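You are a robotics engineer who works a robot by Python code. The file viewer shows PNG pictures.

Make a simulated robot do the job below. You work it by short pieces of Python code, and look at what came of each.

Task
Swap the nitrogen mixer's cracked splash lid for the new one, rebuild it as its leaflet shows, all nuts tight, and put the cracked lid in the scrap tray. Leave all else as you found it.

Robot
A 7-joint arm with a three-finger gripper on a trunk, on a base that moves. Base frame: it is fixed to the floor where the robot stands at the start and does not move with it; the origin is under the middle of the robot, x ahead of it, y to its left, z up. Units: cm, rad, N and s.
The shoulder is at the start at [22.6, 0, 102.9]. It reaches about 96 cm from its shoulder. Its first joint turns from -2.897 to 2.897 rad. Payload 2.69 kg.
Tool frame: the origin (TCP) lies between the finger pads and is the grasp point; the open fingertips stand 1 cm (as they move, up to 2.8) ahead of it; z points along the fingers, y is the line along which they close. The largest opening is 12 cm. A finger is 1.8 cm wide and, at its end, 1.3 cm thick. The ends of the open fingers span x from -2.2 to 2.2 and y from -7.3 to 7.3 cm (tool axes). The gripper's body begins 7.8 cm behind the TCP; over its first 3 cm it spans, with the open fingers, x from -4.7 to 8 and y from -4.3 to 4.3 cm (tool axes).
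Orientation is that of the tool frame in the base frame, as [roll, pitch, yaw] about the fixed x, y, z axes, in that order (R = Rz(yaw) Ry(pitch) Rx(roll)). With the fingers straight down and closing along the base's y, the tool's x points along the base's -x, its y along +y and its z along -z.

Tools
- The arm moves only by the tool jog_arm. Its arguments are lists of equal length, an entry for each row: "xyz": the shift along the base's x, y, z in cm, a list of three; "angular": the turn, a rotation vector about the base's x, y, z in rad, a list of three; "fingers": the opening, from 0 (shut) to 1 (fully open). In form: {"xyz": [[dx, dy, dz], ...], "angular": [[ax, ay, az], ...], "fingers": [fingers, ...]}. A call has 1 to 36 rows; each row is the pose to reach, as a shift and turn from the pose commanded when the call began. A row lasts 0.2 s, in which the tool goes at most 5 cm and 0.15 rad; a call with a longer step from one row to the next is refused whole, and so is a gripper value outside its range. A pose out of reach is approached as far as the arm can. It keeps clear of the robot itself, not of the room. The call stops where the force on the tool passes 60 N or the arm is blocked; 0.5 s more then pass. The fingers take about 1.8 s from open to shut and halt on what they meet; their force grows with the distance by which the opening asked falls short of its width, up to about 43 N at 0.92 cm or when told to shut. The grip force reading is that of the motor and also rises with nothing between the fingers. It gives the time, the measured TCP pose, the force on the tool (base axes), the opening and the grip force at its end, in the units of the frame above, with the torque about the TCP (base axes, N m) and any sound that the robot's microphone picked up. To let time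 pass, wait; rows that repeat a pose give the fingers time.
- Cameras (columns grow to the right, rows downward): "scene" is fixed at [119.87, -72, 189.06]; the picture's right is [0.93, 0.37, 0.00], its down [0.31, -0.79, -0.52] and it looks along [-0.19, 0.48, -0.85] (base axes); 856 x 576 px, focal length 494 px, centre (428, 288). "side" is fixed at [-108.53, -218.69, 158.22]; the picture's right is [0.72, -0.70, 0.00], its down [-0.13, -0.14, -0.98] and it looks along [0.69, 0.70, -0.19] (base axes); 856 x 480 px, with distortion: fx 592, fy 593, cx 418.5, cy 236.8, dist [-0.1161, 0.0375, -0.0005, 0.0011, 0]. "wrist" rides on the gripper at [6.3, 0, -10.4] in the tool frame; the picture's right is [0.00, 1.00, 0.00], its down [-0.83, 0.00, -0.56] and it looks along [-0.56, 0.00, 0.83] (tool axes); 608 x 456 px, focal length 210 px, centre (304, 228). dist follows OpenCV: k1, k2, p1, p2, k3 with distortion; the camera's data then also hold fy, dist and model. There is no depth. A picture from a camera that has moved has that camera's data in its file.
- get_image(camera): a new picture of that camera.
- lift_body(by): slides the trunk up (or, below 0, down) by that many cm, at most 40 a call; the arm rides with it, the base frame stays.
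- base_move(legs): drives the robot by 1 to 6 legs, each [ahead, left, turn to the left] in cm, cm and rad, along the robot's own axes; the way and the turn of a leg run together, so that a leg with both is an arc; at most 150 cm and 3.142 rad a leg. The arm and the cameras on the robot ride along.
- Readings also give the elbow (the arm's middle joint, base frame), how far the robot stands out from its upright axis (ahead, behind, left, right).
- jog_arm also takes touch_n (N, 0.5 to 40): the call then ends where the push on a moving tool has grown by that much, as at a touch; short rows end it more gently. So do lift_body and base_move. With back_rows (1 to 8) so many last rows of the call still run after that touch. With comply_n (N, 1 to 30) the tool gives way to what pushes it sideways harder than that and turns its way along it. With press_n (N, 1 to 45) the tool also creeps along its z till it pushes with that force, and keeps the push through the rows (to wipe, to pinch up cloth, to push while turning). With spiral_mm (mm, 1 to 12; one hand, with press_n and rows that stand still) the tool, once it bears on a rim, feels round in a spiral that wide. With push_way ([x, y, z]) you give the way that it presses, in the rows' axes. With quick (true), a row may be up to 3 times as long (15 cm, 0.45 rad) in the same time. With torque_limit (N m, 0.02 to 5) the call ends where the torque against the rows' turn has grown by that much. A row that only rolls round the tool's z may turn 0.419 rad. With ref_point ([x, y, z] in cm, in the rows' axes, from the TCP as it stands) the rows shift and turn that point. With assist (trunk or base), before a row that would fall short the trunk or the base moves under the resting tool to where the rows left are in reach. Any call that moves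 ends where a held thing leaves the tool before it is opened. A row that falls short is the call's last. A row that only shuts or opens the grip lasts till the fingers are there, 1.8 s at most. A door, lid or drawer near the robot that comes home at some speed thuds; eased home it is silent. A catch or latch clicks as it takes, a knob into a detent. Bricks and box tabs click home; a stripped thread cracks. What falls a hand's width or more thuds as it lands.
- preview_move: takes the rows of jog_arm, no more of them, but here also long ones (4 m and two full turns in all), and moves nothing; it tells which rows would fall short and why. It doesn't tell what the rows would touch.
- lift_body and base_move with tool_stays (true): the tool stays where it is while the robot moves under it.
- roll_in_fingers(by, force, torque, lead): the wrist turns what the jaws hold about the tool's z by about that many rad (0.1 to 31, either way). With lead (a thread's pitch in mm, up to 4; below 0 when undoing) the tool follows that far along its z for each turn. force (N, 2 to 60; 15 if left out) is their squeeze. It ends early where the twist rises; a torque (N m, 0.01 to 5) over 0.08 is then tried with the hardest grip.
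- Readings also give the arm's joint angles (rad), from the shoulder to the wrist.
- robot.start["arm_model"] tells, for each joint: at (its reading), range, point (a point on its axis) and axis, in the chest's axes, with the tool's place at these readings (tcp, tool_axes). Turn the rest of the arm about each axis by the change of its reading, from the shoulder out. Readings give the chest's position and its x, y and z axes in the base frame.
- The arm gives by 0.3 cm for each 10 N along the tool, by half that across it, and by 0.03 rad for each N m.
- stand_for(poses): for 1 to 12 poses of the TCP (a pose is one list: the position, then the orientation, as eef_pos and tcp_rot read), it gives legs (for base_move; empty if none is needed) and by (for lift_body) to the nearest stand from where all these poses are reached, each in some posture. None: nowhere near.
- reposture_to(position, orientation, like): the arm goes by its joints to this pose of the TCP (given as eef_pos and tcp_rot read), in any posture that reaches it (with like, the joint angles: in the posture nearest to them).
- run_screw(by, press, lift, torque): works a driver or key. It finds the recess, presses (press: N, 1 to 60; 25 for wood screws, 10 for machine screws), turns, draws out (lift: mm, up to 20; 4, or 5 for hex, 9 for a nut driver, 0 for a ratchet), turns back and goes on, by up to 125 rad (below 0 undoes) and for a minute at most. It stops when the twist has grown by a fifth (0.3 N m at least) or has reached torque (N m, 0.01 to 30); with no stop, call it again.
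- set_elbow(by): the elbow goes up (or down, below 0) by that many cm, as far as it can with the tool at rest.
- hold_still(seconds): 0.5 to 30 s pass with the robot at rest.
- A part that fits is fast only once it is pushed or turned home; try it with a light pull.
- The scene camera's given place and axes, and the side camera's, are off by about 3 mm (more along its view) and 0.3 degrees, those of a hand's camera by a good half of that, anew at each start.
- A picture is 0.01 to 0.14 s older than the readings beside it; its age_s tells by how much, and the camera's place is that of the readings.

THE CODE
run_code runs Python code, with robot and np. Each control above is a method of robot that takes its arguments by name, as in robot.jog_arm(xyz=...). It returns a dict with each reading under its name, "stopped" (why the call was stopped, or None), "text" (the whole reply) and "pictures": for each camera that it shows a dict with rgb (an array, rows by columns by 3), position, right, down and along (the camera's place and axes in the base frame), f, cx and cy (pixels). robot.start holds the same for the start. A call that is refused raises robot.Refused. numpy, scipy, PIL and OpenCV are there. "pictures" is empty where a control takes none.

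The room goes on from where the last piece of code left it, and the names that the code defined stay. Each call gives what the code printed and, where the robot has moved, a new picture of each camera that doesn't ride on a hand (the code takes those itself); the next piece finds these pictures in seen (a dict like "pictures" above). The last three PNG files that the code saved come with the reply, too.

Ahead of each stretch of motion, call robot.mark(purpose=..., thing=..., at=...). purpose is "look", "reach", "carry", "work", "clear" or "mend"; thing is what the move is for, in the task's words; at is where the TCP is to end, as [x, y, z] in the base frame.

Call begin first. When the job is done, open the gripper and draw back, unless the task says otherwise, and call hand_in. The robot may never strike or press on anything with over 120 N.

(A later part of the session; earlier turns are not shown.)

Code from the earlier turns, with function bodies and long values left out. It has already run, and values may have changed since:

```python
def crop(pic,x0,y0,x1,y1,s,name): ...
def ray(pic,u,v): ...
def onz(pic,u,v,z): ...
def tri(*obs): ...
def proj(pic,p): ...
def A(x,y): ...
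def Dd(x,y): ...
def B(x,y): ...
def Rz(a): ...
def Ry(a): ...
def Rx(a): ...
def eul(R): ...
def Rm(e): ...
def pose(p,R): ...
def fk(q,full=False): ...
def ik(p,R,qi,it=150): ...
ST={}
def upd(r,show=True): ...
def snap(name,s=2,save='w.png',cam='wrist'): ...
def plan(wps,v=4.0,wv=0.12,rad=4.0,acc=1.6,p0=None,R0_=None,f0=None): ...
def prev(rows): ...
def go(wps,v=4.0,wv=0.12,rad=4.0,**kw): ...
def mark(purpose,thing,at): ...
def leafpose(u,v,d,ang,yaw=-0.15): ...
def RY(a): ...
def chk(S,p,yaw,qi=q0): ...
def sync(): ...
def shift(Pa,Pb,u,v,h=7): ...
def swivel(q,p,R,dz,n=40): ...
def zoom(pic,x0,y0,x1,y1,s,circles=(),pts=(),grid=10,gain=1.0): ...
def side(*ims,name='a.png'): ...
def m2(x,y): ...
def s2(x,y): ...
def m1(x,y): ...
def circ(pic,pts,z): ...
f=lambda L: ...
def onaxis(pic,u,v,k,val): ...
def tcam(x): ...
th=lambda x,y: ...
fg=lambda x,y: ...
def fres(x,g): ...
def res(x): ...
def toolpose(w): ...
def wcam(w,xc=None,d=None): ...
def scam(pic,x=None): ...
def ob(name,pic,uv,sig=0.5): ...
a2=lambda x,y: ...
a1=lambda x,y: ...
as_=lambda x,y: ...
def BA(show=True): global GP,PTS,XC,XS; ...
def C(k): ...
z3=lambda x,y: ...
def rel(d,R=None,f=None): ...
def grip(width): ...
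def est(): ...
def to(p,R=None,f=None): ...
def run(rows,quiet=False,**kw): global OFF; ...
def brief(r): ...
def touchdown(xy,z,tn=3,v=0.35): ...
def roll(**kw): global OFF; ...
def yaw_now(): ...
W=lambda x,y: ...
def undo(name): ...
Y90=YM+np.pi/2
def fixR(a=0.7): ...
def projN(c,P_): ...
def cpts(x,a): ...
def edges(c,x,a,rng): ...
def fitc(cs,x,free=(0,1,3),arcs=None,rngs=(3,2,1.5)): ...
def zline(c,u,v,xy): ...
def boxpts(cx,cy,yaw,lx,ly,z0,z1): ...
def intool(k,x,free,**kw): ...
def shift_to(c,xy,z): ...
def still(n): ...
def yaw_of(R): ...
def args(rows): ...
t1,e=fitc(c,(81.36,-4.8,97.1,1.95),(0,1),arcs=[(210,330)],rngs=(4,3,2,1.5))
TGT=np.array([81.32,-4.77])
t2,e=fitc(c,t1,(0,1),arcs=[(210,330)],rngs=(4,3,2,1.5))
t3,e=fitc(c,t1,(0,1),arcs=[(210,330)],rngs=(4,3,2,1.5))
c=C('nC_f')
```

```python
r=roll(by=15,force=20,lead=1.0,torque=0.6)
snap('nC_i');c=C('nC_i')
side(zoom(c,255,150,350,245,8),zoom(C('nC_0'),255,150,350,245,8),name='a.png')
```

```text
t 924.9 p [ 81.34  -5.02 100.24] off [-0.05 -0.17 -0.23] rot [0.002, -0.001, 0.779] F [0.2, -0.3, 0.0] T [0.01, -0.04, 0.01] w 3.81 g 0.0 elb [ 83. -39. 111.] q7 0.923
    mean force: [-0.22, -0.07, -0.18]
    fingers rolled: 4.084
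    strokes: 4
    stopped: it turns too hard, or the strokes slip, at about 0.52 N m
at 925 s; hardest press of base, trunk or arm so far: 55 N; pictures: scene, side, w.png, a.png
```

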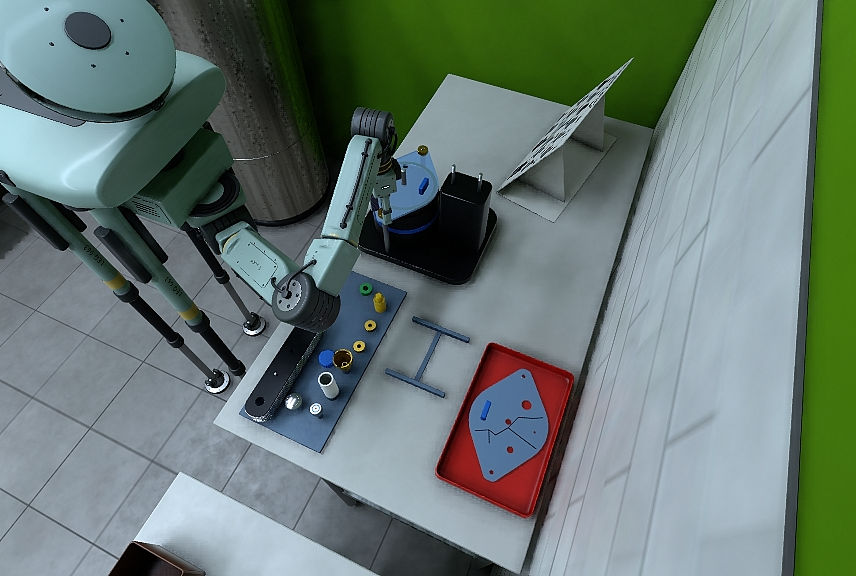

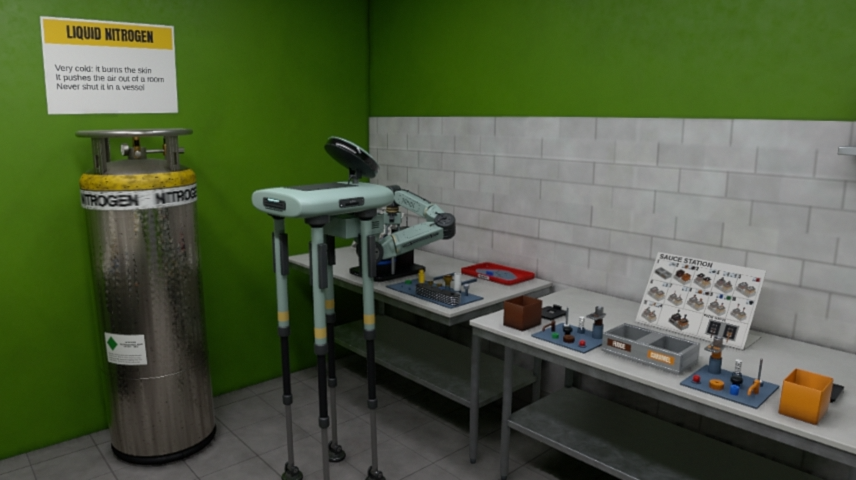

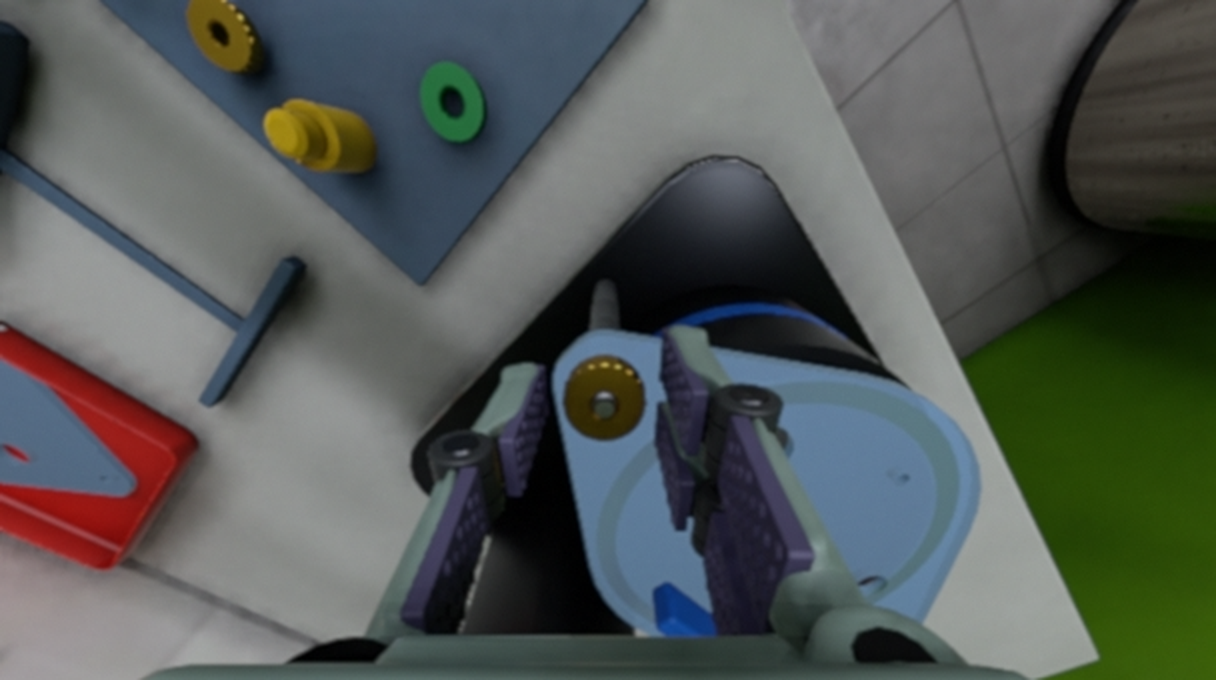

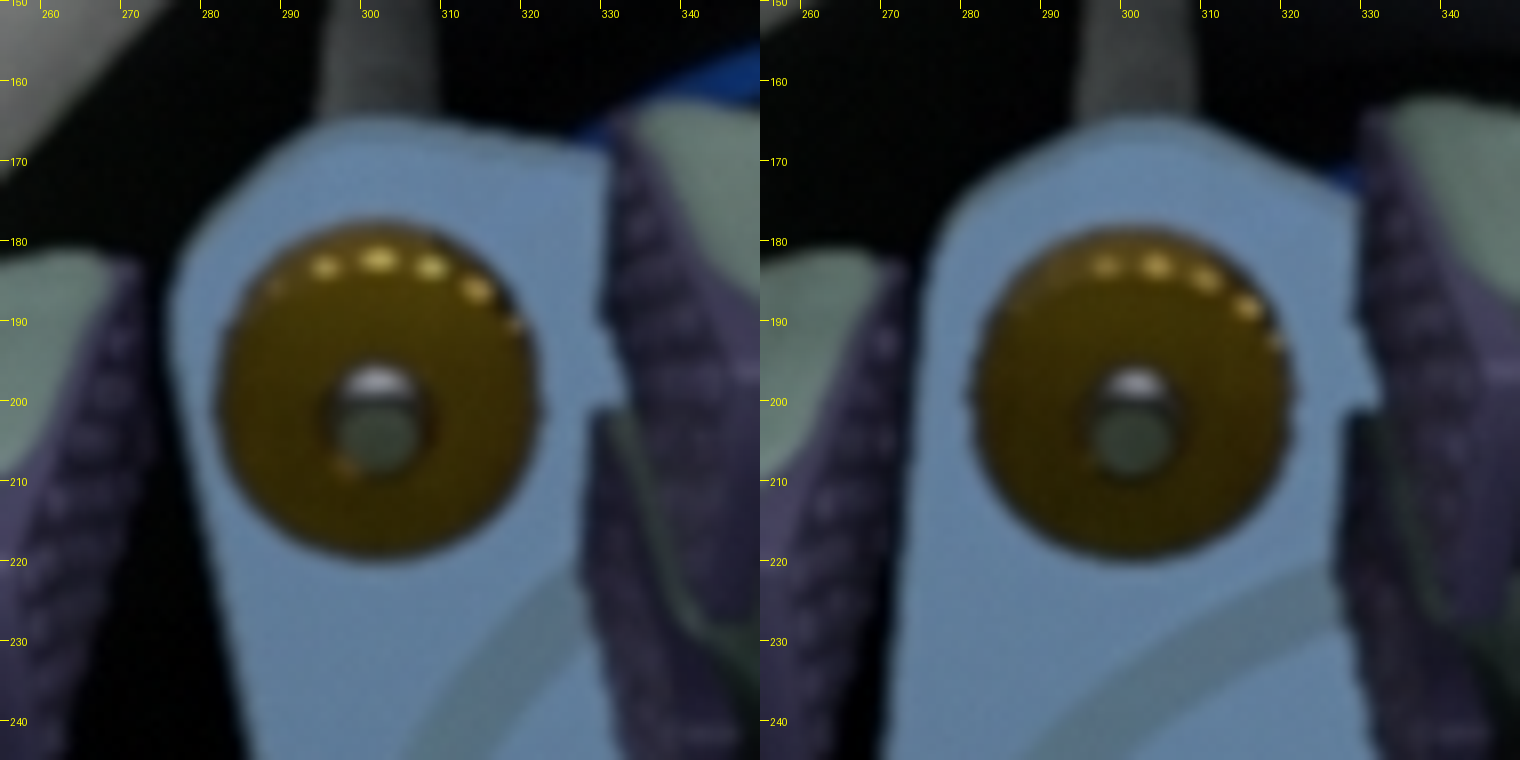

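```python
mark('clear','lid nut',[81.3,-5,104])
mark('reach','green ring',[80.5,-17.0,83.65])
WP=[rel([0,0,4]),to([80.7,-14,103],RY(Y90-0.15),4.2/12),to([80.5,-17.1,96],RY(Y90)),to([80.5,-17.1,86.8])]
rows=plan(WP,rad=3);prev(rows);run(rows)
snap('ri_b');c=C('ri_b')
x,e=fitc(c,(80.5,-17.0,82.0,1.6),(0,1,3),arcs=[(-10,190)]);print(x,e)
x2,e=fitc(c,(80.5,-17.0,82.0,0.65),(0,1,3));print(x2,e)
for k in('ri_g','ri_up','ri_p'): print(k,C(k)['tcp'],intool(k,(0,0.1,-1.6,1.65),(0,1,3),arcs=[(45,135)]))
side(zoom(c,260,140,345,225,9,circles=[x,x2]),zoom(C('ri_up'),260,150,345,235,9),name='a.png')
```

```text
13 every row is in reach
t 927.8 p [ 80.43 -17.16  86.74] off [-0.1  -0.22 -0.27] rot [0.001, -0.002, 1.536] F [0.3, 0.7, -1.0] T [0.02, 0.01, 0.04] w 4.2 g 0.2 elb [ 73. -52. 109.] q7 -0.096
[ 80.43 -17.35  82.     1.59] 0.04
[ 80.42 -17.37  82.     0.65] 0.26
ri_g [ 81.81   6.59 100.03] (array([ 0.02,  0.52, -1.6 ,  1.26]), 0.16)
ri_up [ 81.77   6.56 106.37] (array([-0.07, -1.66, -1.6 ,  3.49]), 0.29)
ri_p [ 80.45 -17.04  83.63] (array([ 3.34, -4.31, -1.6 ,  7.2 ]), 0.01)
at 928 s; hardest press of base, trunk or arm so far: 55 N; pictures: scene, side, w.png, a.png
```

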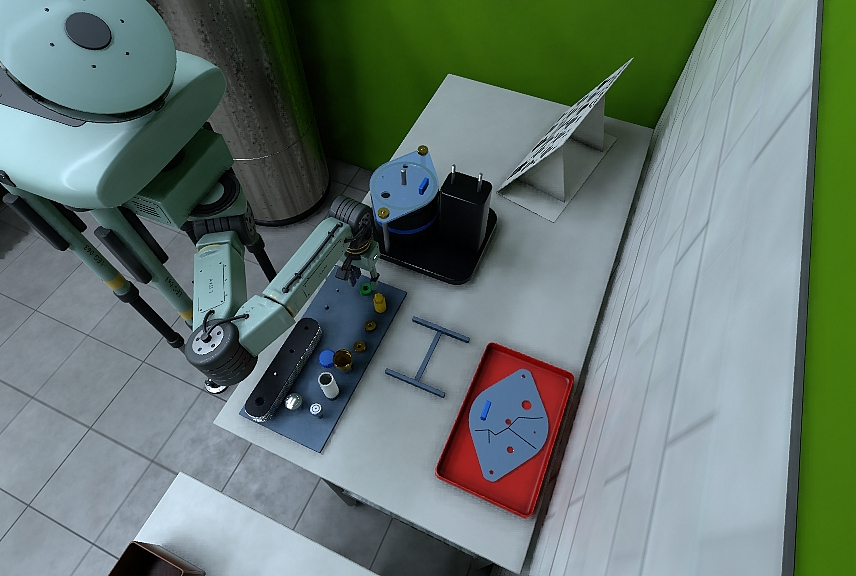

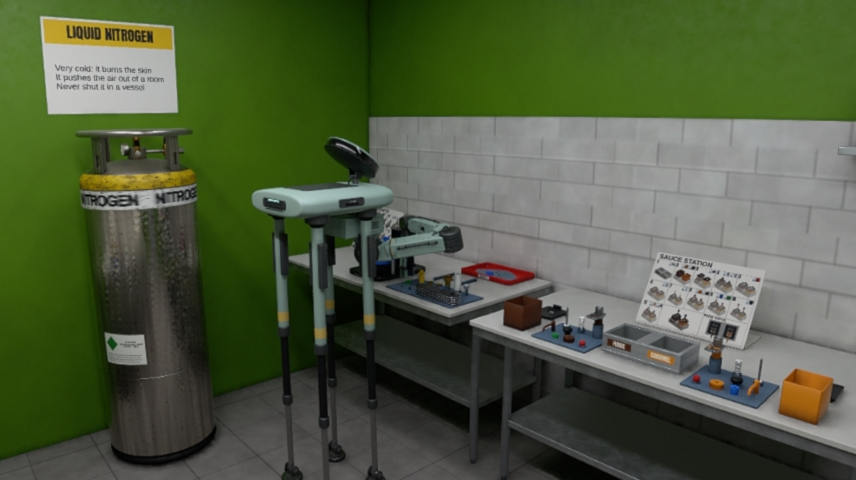

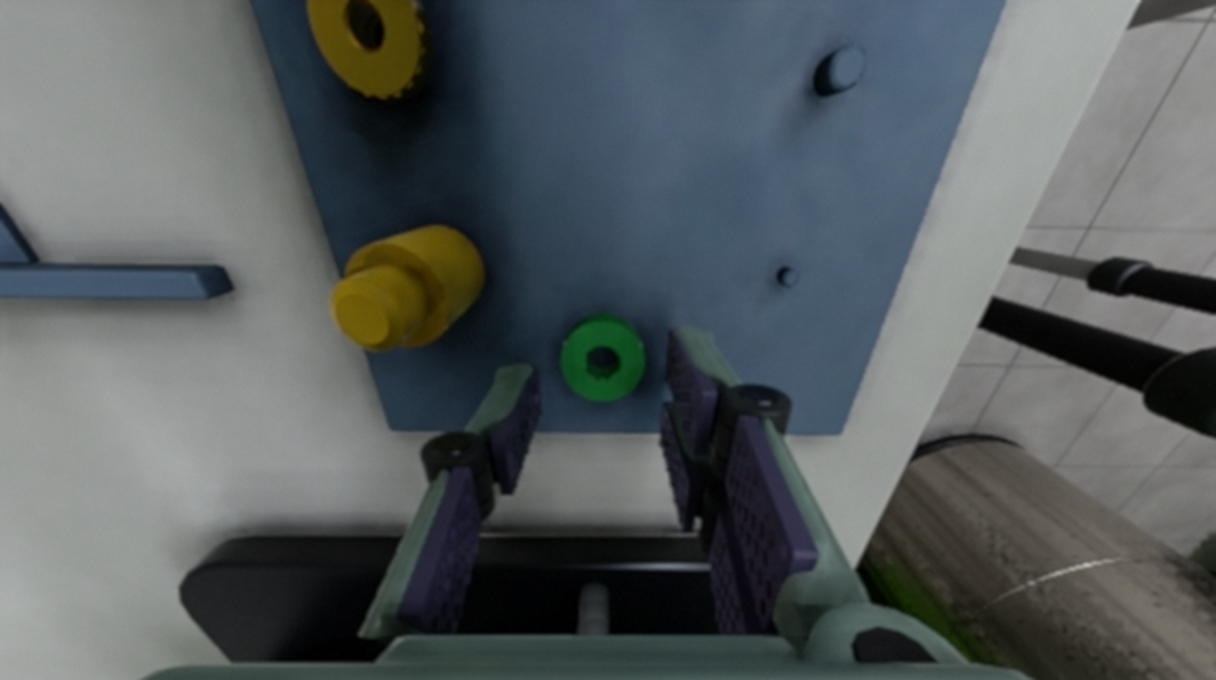

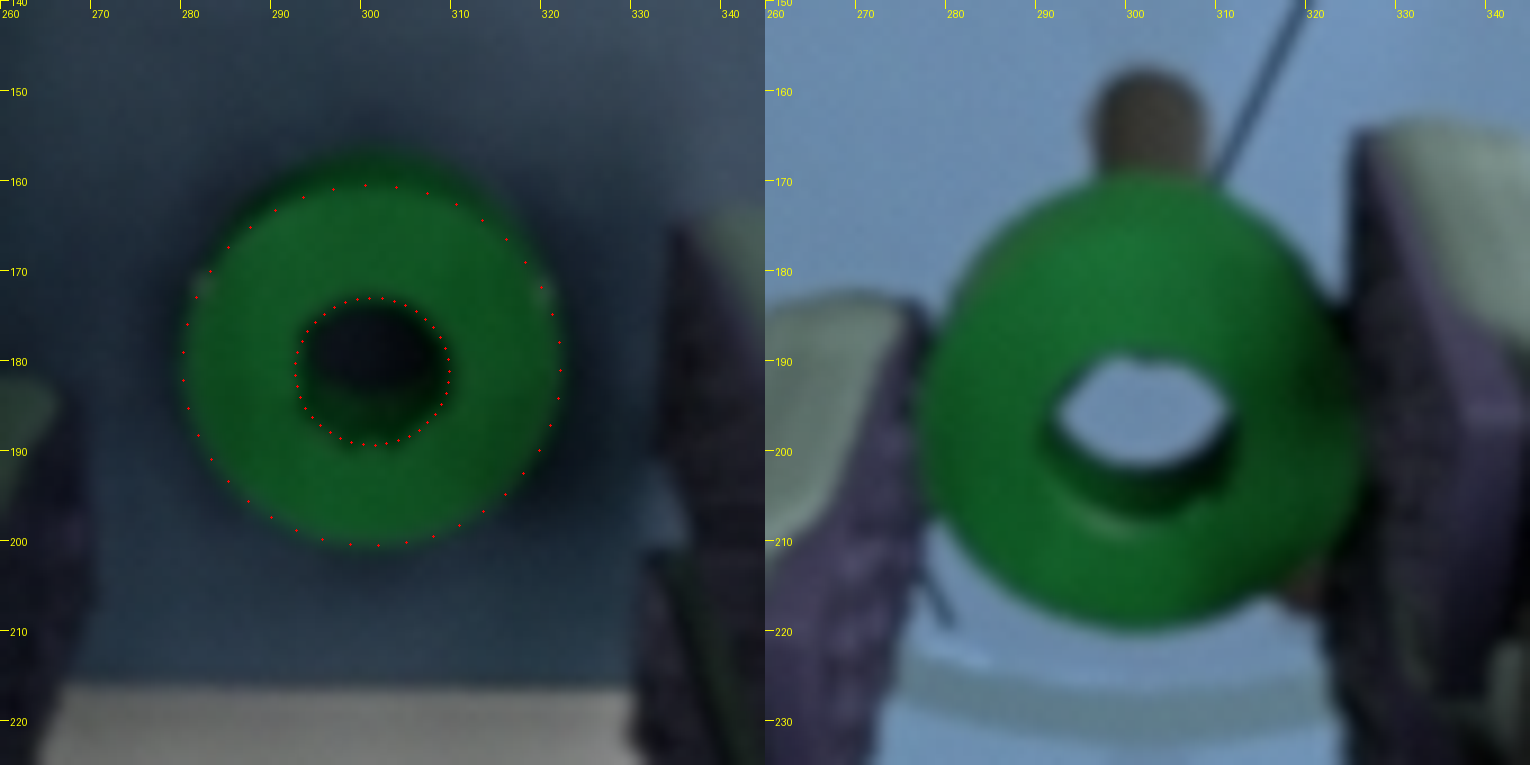

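```python
go([(shift_to(c,(80.43,-17.43),83.7),None,None)],v=1.0,touch_n=5)
grip(2.3)
snap('ri_g2')
mark('carry','green ring',[81.8,6.55,100.05])
go([rel([0,0,17]),to([81,-9,107]),to([81.78,4,107]),to([81.78,6.5,105.4])],rad=5)
snap('ri_c');c=C('ri_c')
print(intool('ri_c',(0,0.0,-1.7,1.6),(0,1),arcs=[(45,135)]),intool('ri_up',(0,-0.2,-1.65,1.6),(0,1),arcs=[(45,135)]))
for k in('ri_up','ri_c'):
    cc=C(k);print(k,cc['tcp'],'tube',fitc(cc,(79.0,1.4,97.1,1.14),(0,1,3)),'probe',fitc(cc,(75.8,6.7,97.1,0.28),(0,1)),'shaft',fitc(cc,(81.78,6.57,97.1,0.55),(0,1),arcs=[(180,360)]))
side(zoom(c,260,140,345,235,9),zoom(C('ri_up'),260,140,345,235,9),name='a.png')
```

```text
t 929.7 p [ 80.47 -17.32  83.76] off [-0.1  -0.19 -0.26] rot [0.003, -0.004, 1.536] F [-0.6, -0.2, -0.8] T [0.01, -0.03, -0.02] w 4.2 g 0.0 elb [ 72. -53. 107.] q7 -0.093
t 931.0 p [ 80.47 -17.33  83.76] off [-0.09 -0.17 -0.25] rot [0.003, -0.004, 1.536] F [-0.3, 0.3, 0.5] T [0.03, 0.02, -0.01] w 3.06 g 25.2 elb [ 72. -53. 107.] q7 -0.093
    mean force: [-0.08, 0.15, 0.15]
t 934.2 p [ 81.82   6.47 105.41] off [-0.06 -0.19 -0.24] rot [0.001, -0.002, 1.536] F [-0.2, 0.4, 0.2] T [-0.05, 0.03, 0.0] w 3.06 g 25.2 elb [ 83. -28. 119.] q7 0.154
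(array([-0.06, -0.07, -1.7 ,  1.6 ]), 0.21) (array([-0.05, -0.28, -1.65,  1.6 ]), 0.01)
ri_up [ 81.77   6.56 106.37] tube (array([78.98,  1.44, 97.1 ,  1.1 ]), 0.24) probe (array([75.72,  6.77, 97.1 ,  0.28]), 0.23) shaft (array([81.67,  6.38, 97.1 ,  0.55]), 0.24)
ri_c [ 81.82   6.47 105.41] tube (array([78.97,  1.57, 97.1 ,  1.1 ]), 0.22) probe (array([75.71,  6.87, 97.1 ,  0.28]), 0.18) shaft (array([81.63,  6.52, 97.1 ,  0.55]), 0.24)
at 934 s; hardest press of base, trunk or arm so far: 55 N; pictures: scene, side, w.png, a.png
```

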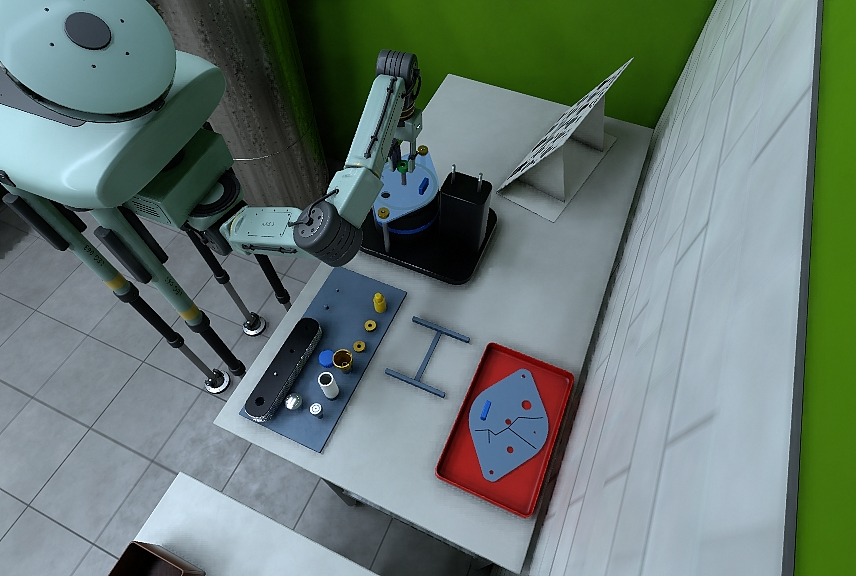

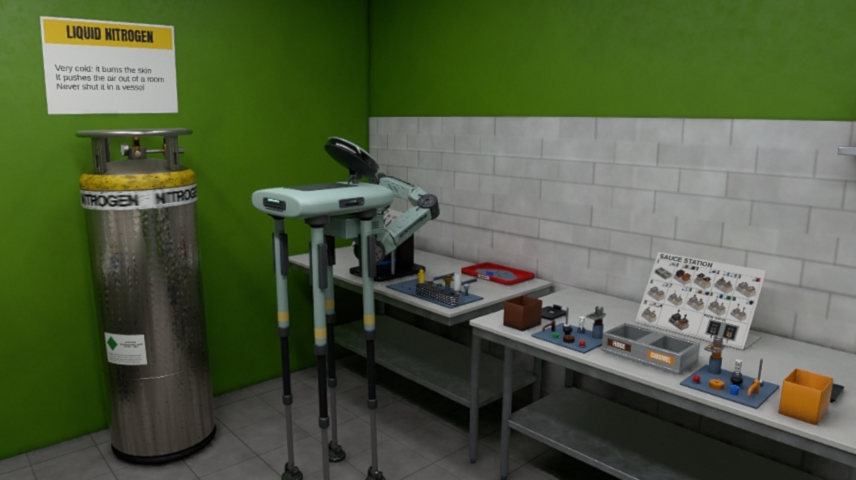

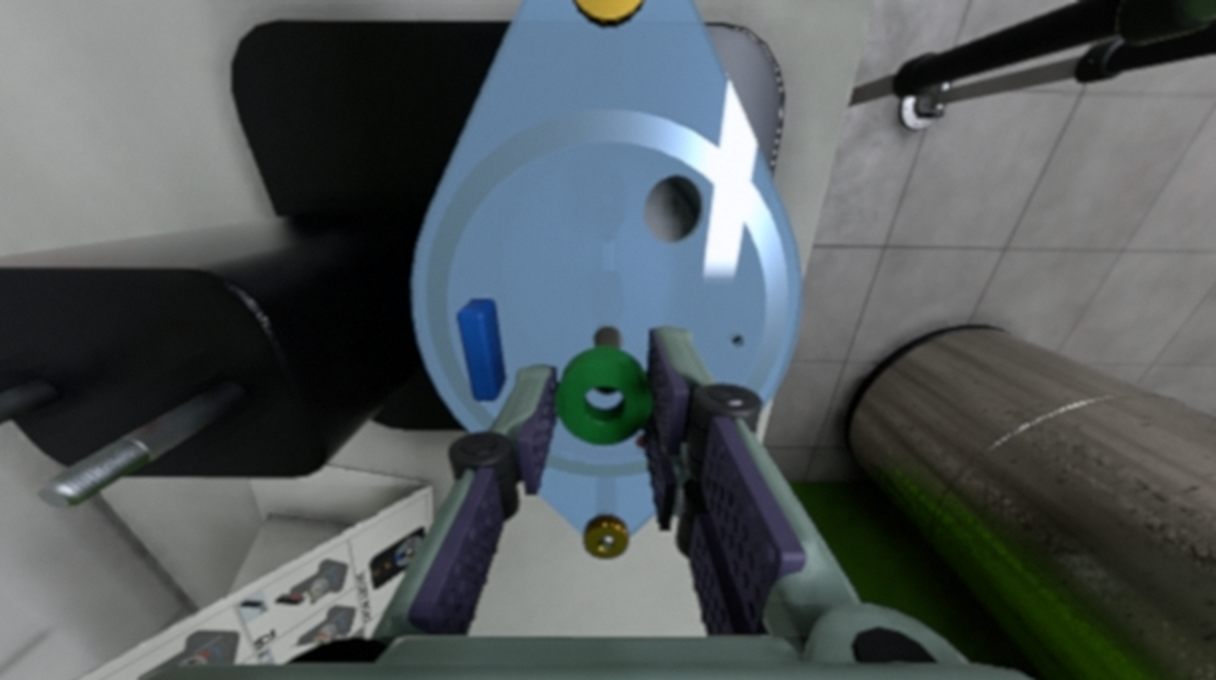

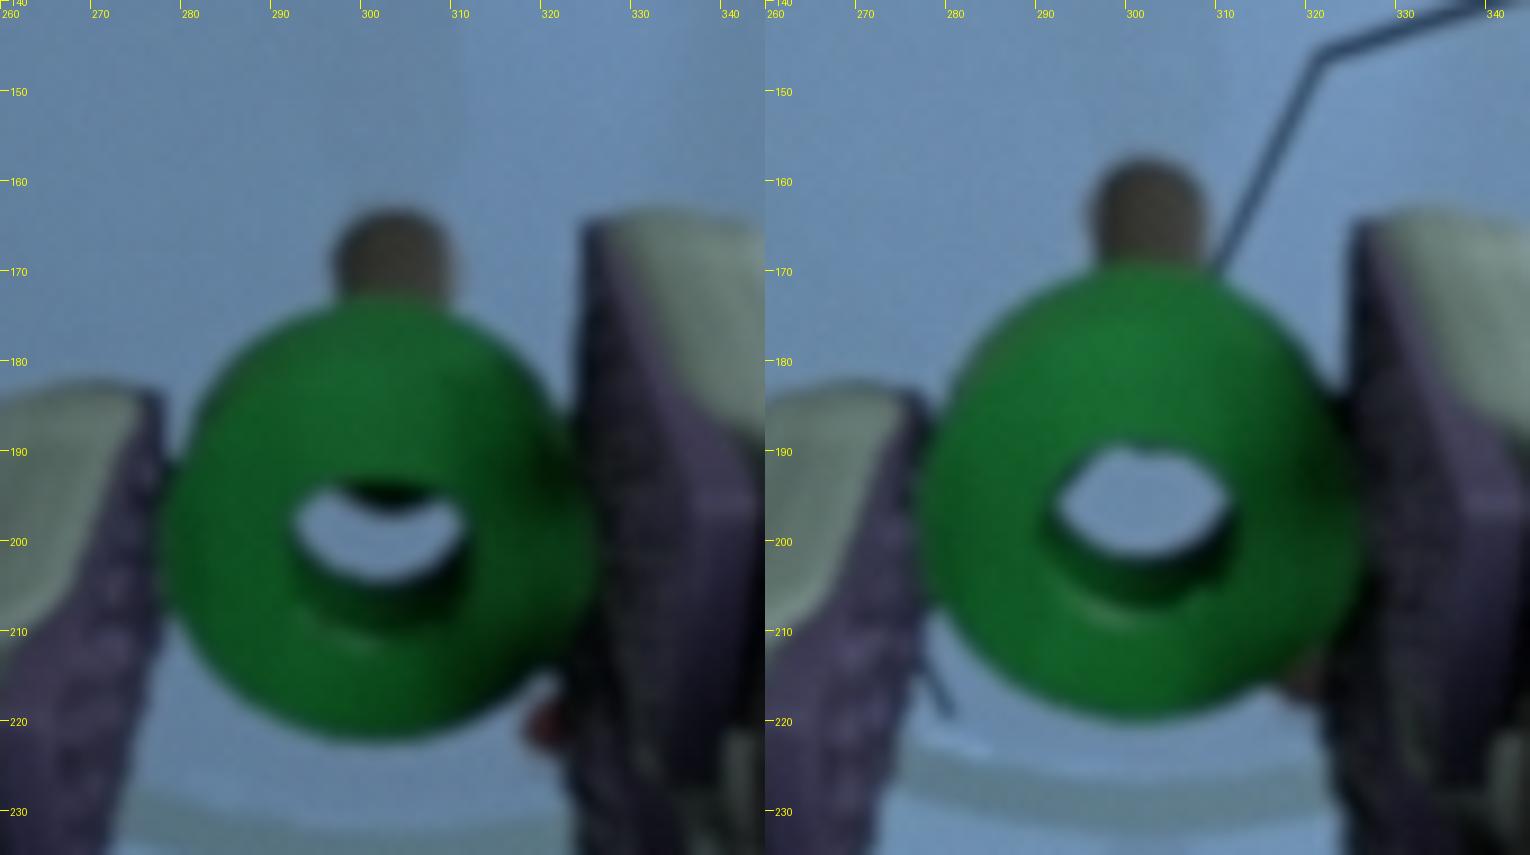

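```python
r=go([rel([-0.1,0.12,-0.4]),rel([-0.1,0.12,-5.8])],v=0.4,rad=0.2,touch_n=4)
snap('ri_e')
```

```text
t 938.0 p [ 81.83   6.55 100.08] off [-0.06 -0.19 -0.24] rot [0.003, -0.004, 1.536] F [-0.9, -0.1, 0.5] T [0.0, -0.02, 0.0] w 3.05 g 25.2 elb [ 84. -29. 117.] q7 0.187
    stopped in row 17: the force on the tool changed by as much as was asked; the commanded pose now lies on the row's line, as far along as the tool got
at 938 s; hardest press of base, trunk or arm so far: 55 N; pictures: scene, side, w.png
```

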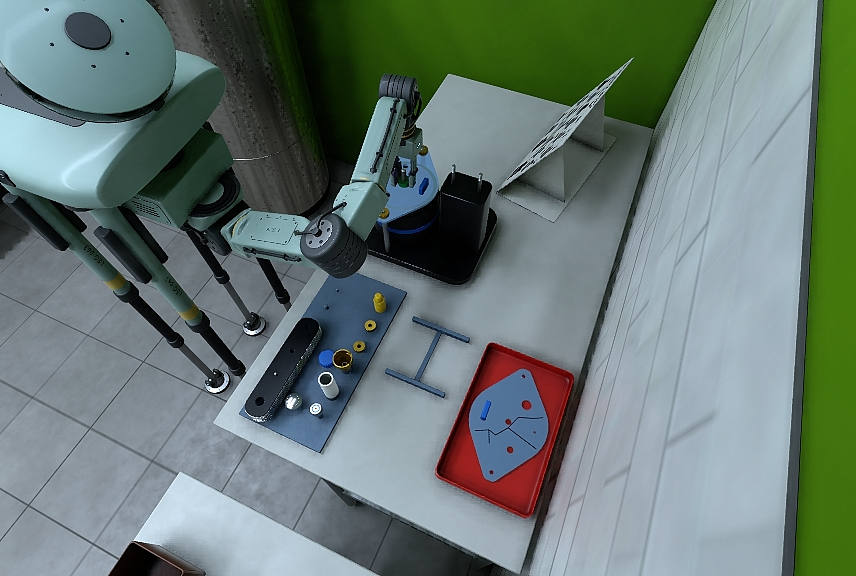

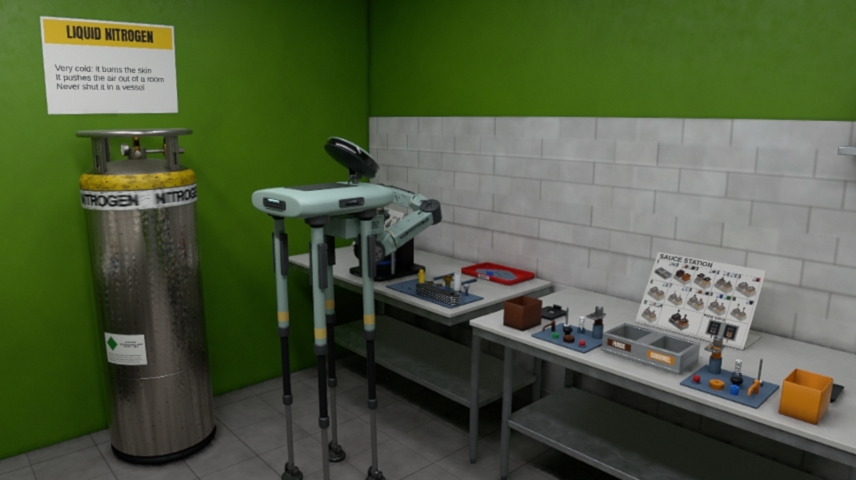

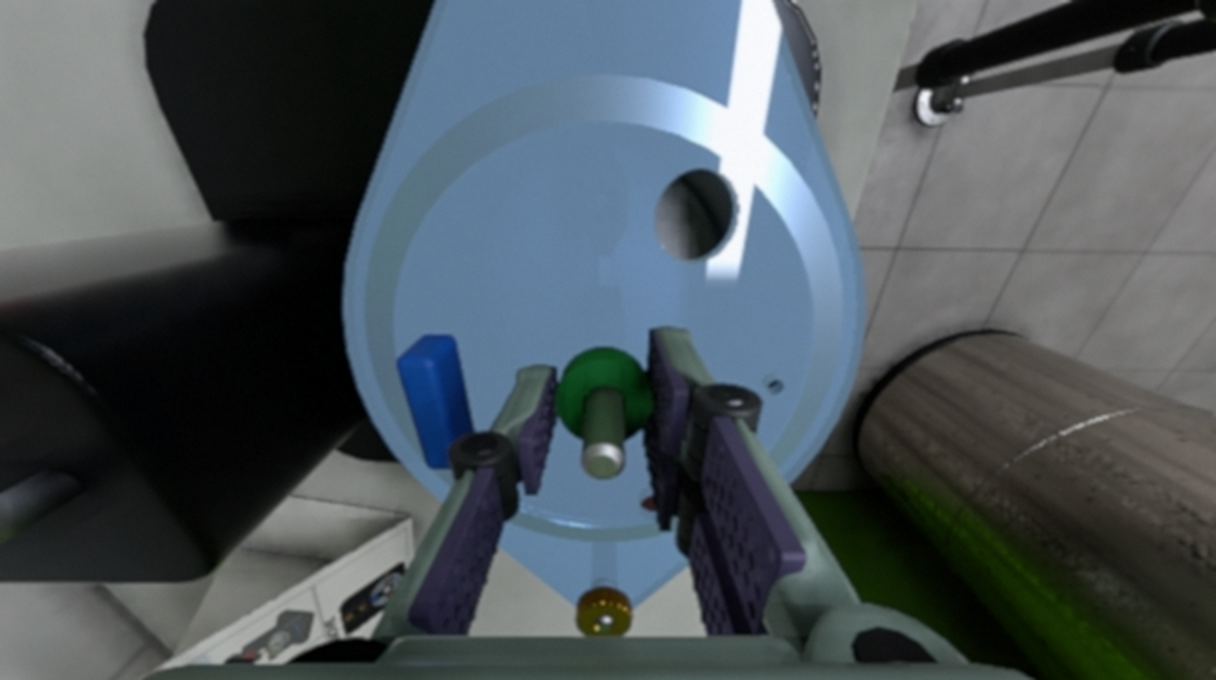

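```python
mark('clear','green ring',[81.8,6.5,105.5])
grip(4.0)
mark('reach','yellow coupling',[86.12,-20.5,85.0])
WP=[rel([0,0,6]),to([84,-8,106]),to([86,-19,100]),to([86.12,-20.55,95]),to([86.12,-20.55,90.5])]
go(WP,rad=3.5)
snap('co_c');c=C('co_c')
for k in('co_a','co_g','co_up','co_b','co_p'): print(k,C(k)['tcp'])
x,e=fitc(c,(86.12,-20.5,87.0,0.75),(0,1,3));print(x,e)
x2,e=fitc(c,(86.12,-20.5,80.7,1.35),(0,1),arcs=[(190,350)]);print(x2,e)
side(zoom(c,260,130,345,250,7,circles=[x,x2]),zoom(C('co_a'),260,130,345,250,7),zoom(C('co_up'),260,130,345,250,7),name='a.png')
```

```text
t 938.6 p [ 81.83   6.55 100.08] off [-0.02 -0.21 -0.24] rot [0.003, -0.004, 1.536] F [-0.1, 0.8, 0.7] T [-0.01, -0.02, -0.04] w 3.98 g 0.1 elb [ 84. -29. 117.] q7 0.187
    mean force: [0.47, -0.09, -0.16]
t 942.0 p [ 86.06 -20.51  90.42] off [-0.07 -0.18 -0.3 ] rot [0.003, -0.004, 1.536] F [0.2, -0.2, 1.0] T [0.0, 0.0, -0.01] w 3.98 g 0.0 elb [ 71. -53. 109.] q7 -0.3
co_a [ 81.7    6.3  108.49]
co_g [ 81.89   6.65 102.26]
co_up [ 81.83   6.64 109.26]
co_b [ 86.31 -20.38  95.37]
co_p [ 86.07 -20.51  84.96]
[ 86.19 -20.42  87.     0.7 ] 0.24
[ 86.11 -20.57  80.7    1.35] 0.24
at 942 s; hardest press of base, trunk or arm so far: 55 N; pictures: scene, side, w.png, a.png
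```

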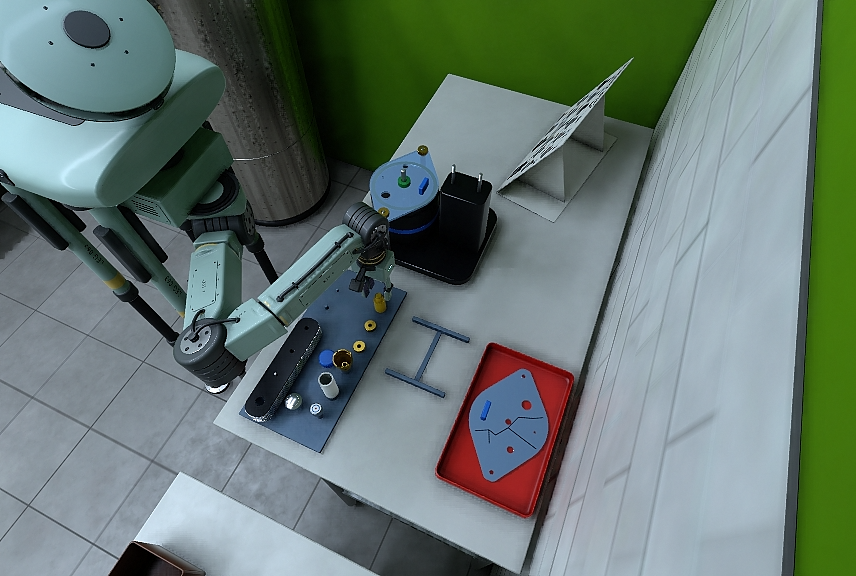

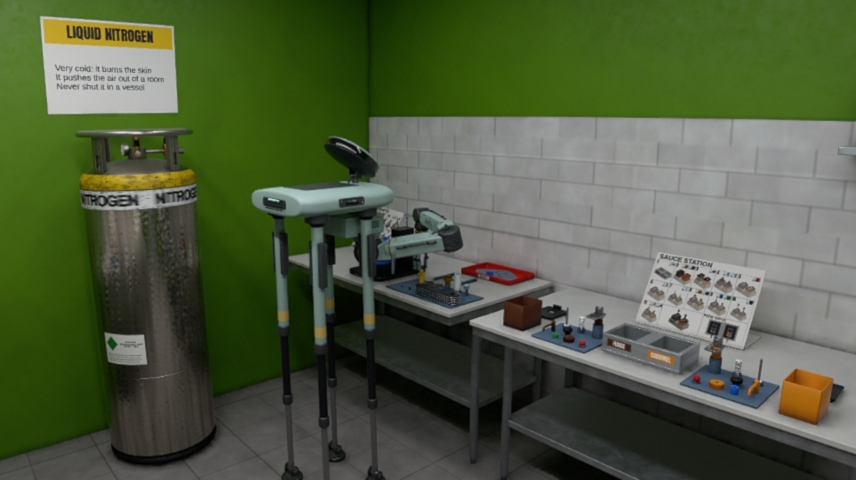

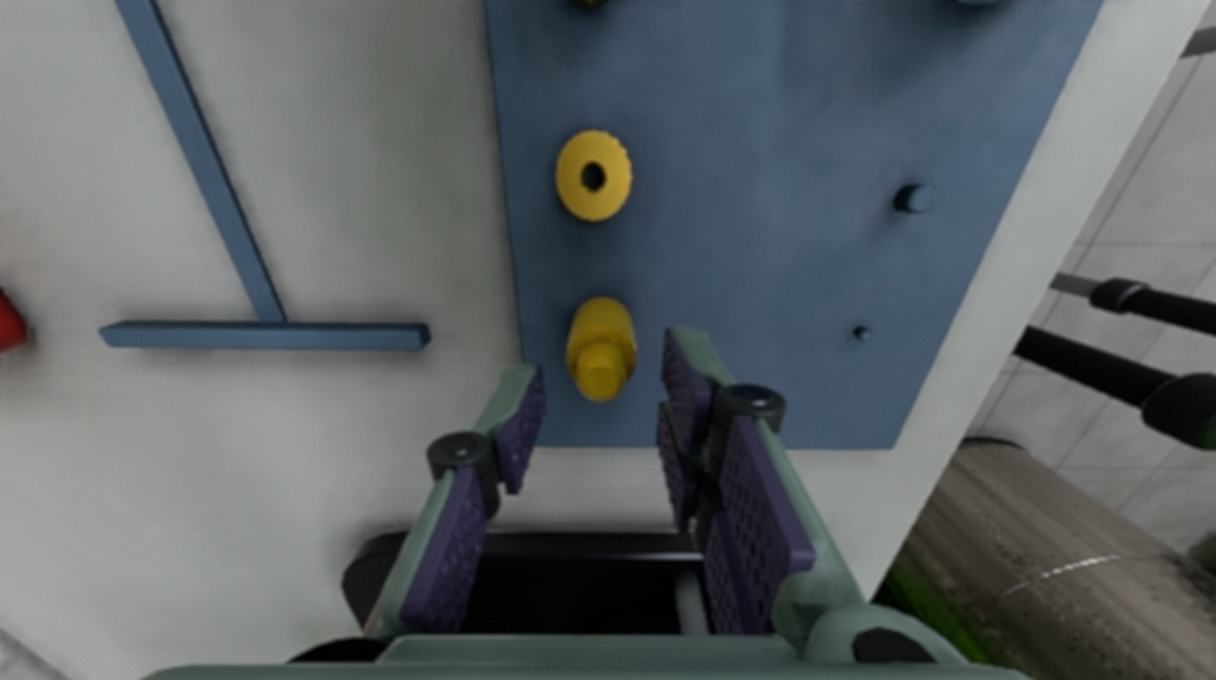

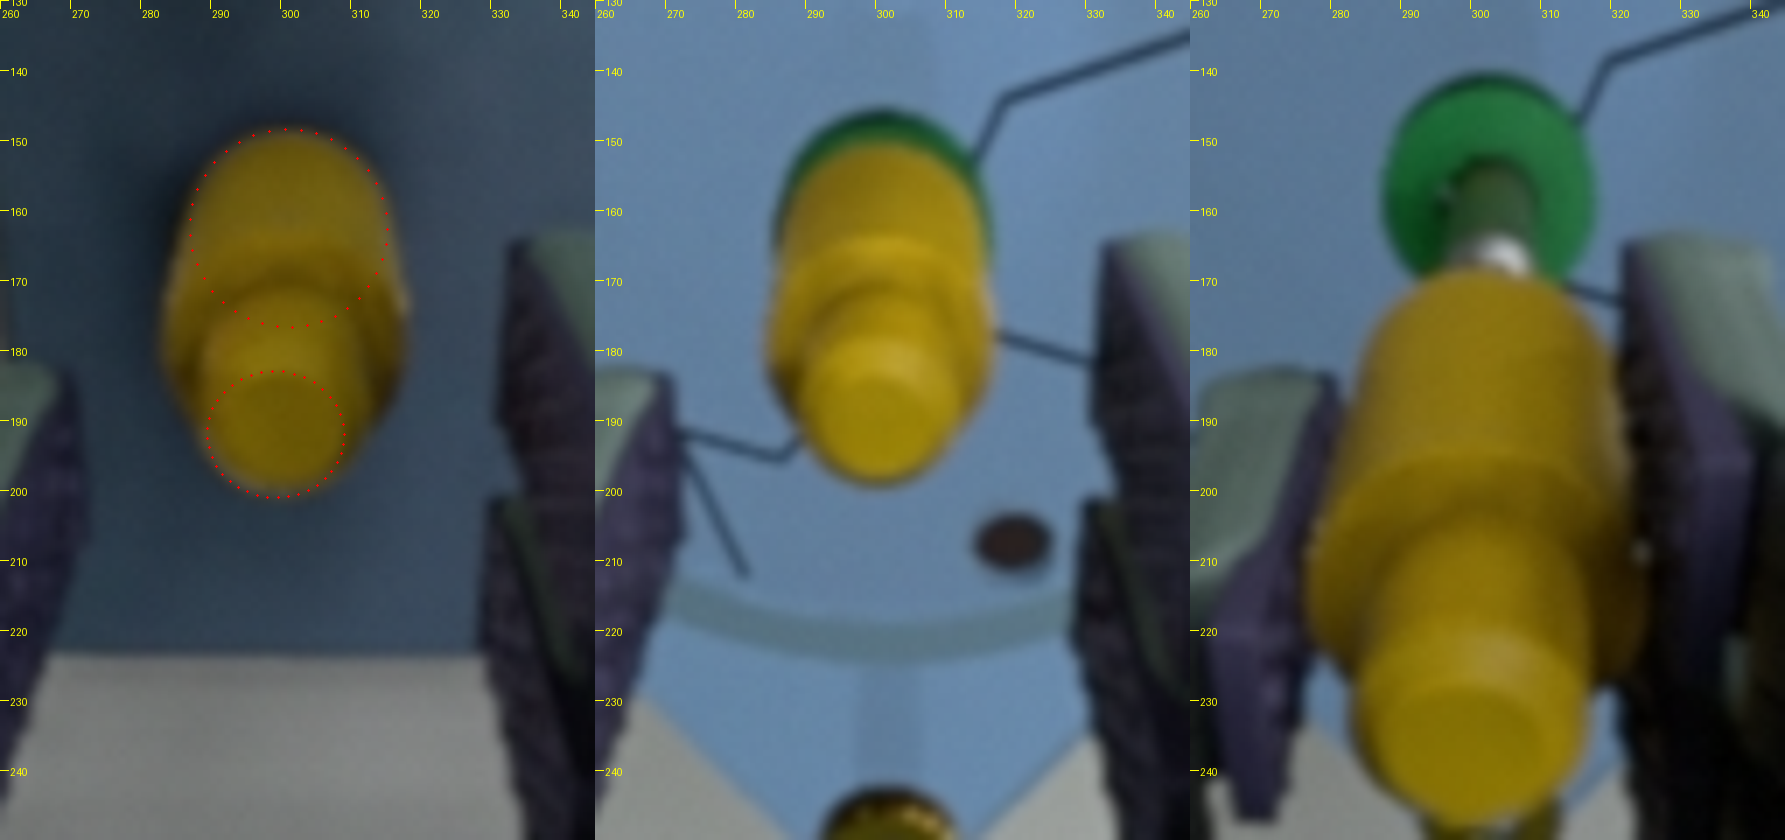

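```python
go([(shift_to(c,(86.14,-20.53),84.97),None,None)],v=1.4,touch_n=5)
grip(1.85)
snap('co_g2')
mark('carry','yellow coupling',[81.83,6.6,102.27])
go([rel([0,0,5])],v=1.2,touch_n=8)
go([rel([0,0,11]),to([84,-10,108]),to([81.8,4,108.2]),to([81.8,6.6,106.7])],rad=5)
snap('co_d');c=C('co_d')
for k in('co_g','co_up','co_g2','co_d'):
    print(k,C(k)['tcp'],'bot',intool(k,(0,0.0,-4.2,1.35),(0,1),arcs=[(215,325)]),'top',intool(k,(0,0.0,2.0,0.75),(0,1),arcs=[(0,180)]))
for k in('co_g','co_up','co_d'):
    cc=C(k);print(k,cc['tcp'],'tube',fitc(cc,(79.0,1.4,97.1,1.14),(0,1,3)),'probe',fitc(cc,(75.8,6.7,97.1,0.28),(0,1)),'ring',fitc(cc,(81.78,6.57,97.1,1.58),(0,1),arcs=[(215,325)]))
side(zoom(c,260,130,345,250,7),zoom(C('co_up'),260,130,345,250,7),name='a.png')
```

```text
t 944.9 p [ 86.05 -20.52  84.97] off [-0.11 -0.17 -0.31] rot [0.001, -0.002, 1.536] F [-0.2, 0.0, 0.3] T [0.01, 0.01, 0.04] w 3.98 g 0.1 elb [ 71. -53. 107.] q7 -0.293
t 945.9 p [ 86.05 -20.52  84.96] off [-0.13 -0.17 -0.32] rot [0.001, -0.002, 1.536] F [-0.1, 0.0, 1.1] T [0.02, 0.02, 0.01] w 2.63 g 32.5 elb [ 71. -53. 107.] q7 -0.293
    mean force: [0.13, 0.02, 0.19]
t 948.4 p [ 86.22 -20.55  89.92] off [-0.09 -0.17 -0.33] rot [0.001, -0.002, 1.536] F [-0.2, 0.6, -0.6] T [0.01, 0.0, 0.0] w 2.63 g 32.2 elb [ 71. -53. 109.] q7 -0.302
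t 951.4 p [ 81.82   6.62 106.88] off [-0.08 -0.16 -0.21] rot [0.003, -0.004, 1.536] F [0.8, -0.1, 0.1] T [-0.05, 0.0, 0.03] w 2.63 g 32.0 elb [ 83. -28. 120.] q7 0.141
co_g [ 81.89   6.65 102.26] bot (array([-0.08, -0.09, -4.2 ,  1.35]), 0.12) top (array([ 0.06, -0.07,  2.  ,  0.75]), 0.19)
co_up [ 81.83   6.64 109.26] bot (array([-0.12, -0.06, -4.2 ,  1.35]), 0.4) top (array([0.01, 0.02, 2.  , 0.75]), 0.16)
co_g2 [ 86.05 -20.52  84.96] bot (array([-0.1 , -0.05, -4.2 ,  1.35]), 0.24) top (array([-0.07, -0.08,  2.  ,  0.75]), 0.22)
co_d [ 81.82   6.62 106.88] bot (array([-0.07, -0.04, -4.2 ,  1.35]), 0.19) top (array([-0.01, -0.04,  2.  ,  0.75]), 0.23)
co_g [ 81.89   6.65 102.26] tube (array([79.01,  1.53, 97.1 ,  1.15]), 0.16) probe (array([75.83,  6.78, 97.1 ,  0.28]), 0.01) ring (array([81.76,  6.58, 97.1 ,  1.58]), 0.01)
co_up [ 81.83   6.64 109.26] tube (array([79.03,  1.47, 97.1 ,  1.1 ]), 0.17) probe (array([75.79,  6.81, 97.1 ,  0.28]), 0.1) ring (array([81.73,  6.58, 97.1 ,  1.58]), 0.0)
co_d [ 81.82   6.62 106.88] tube (array([79.01,  1.42, 97.1 ,  1.1 ]), 0.23) probe (array([75.76,  6.72, 97.1 ,  0.28]), 0.18) ring (array([81.71,  6.53, 97.1 ,  1.58]), 0.0)
at 951 s; hardest press of base, trunk or arm so far: 55 N; pictures: scene, side, w.png, a.png
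```

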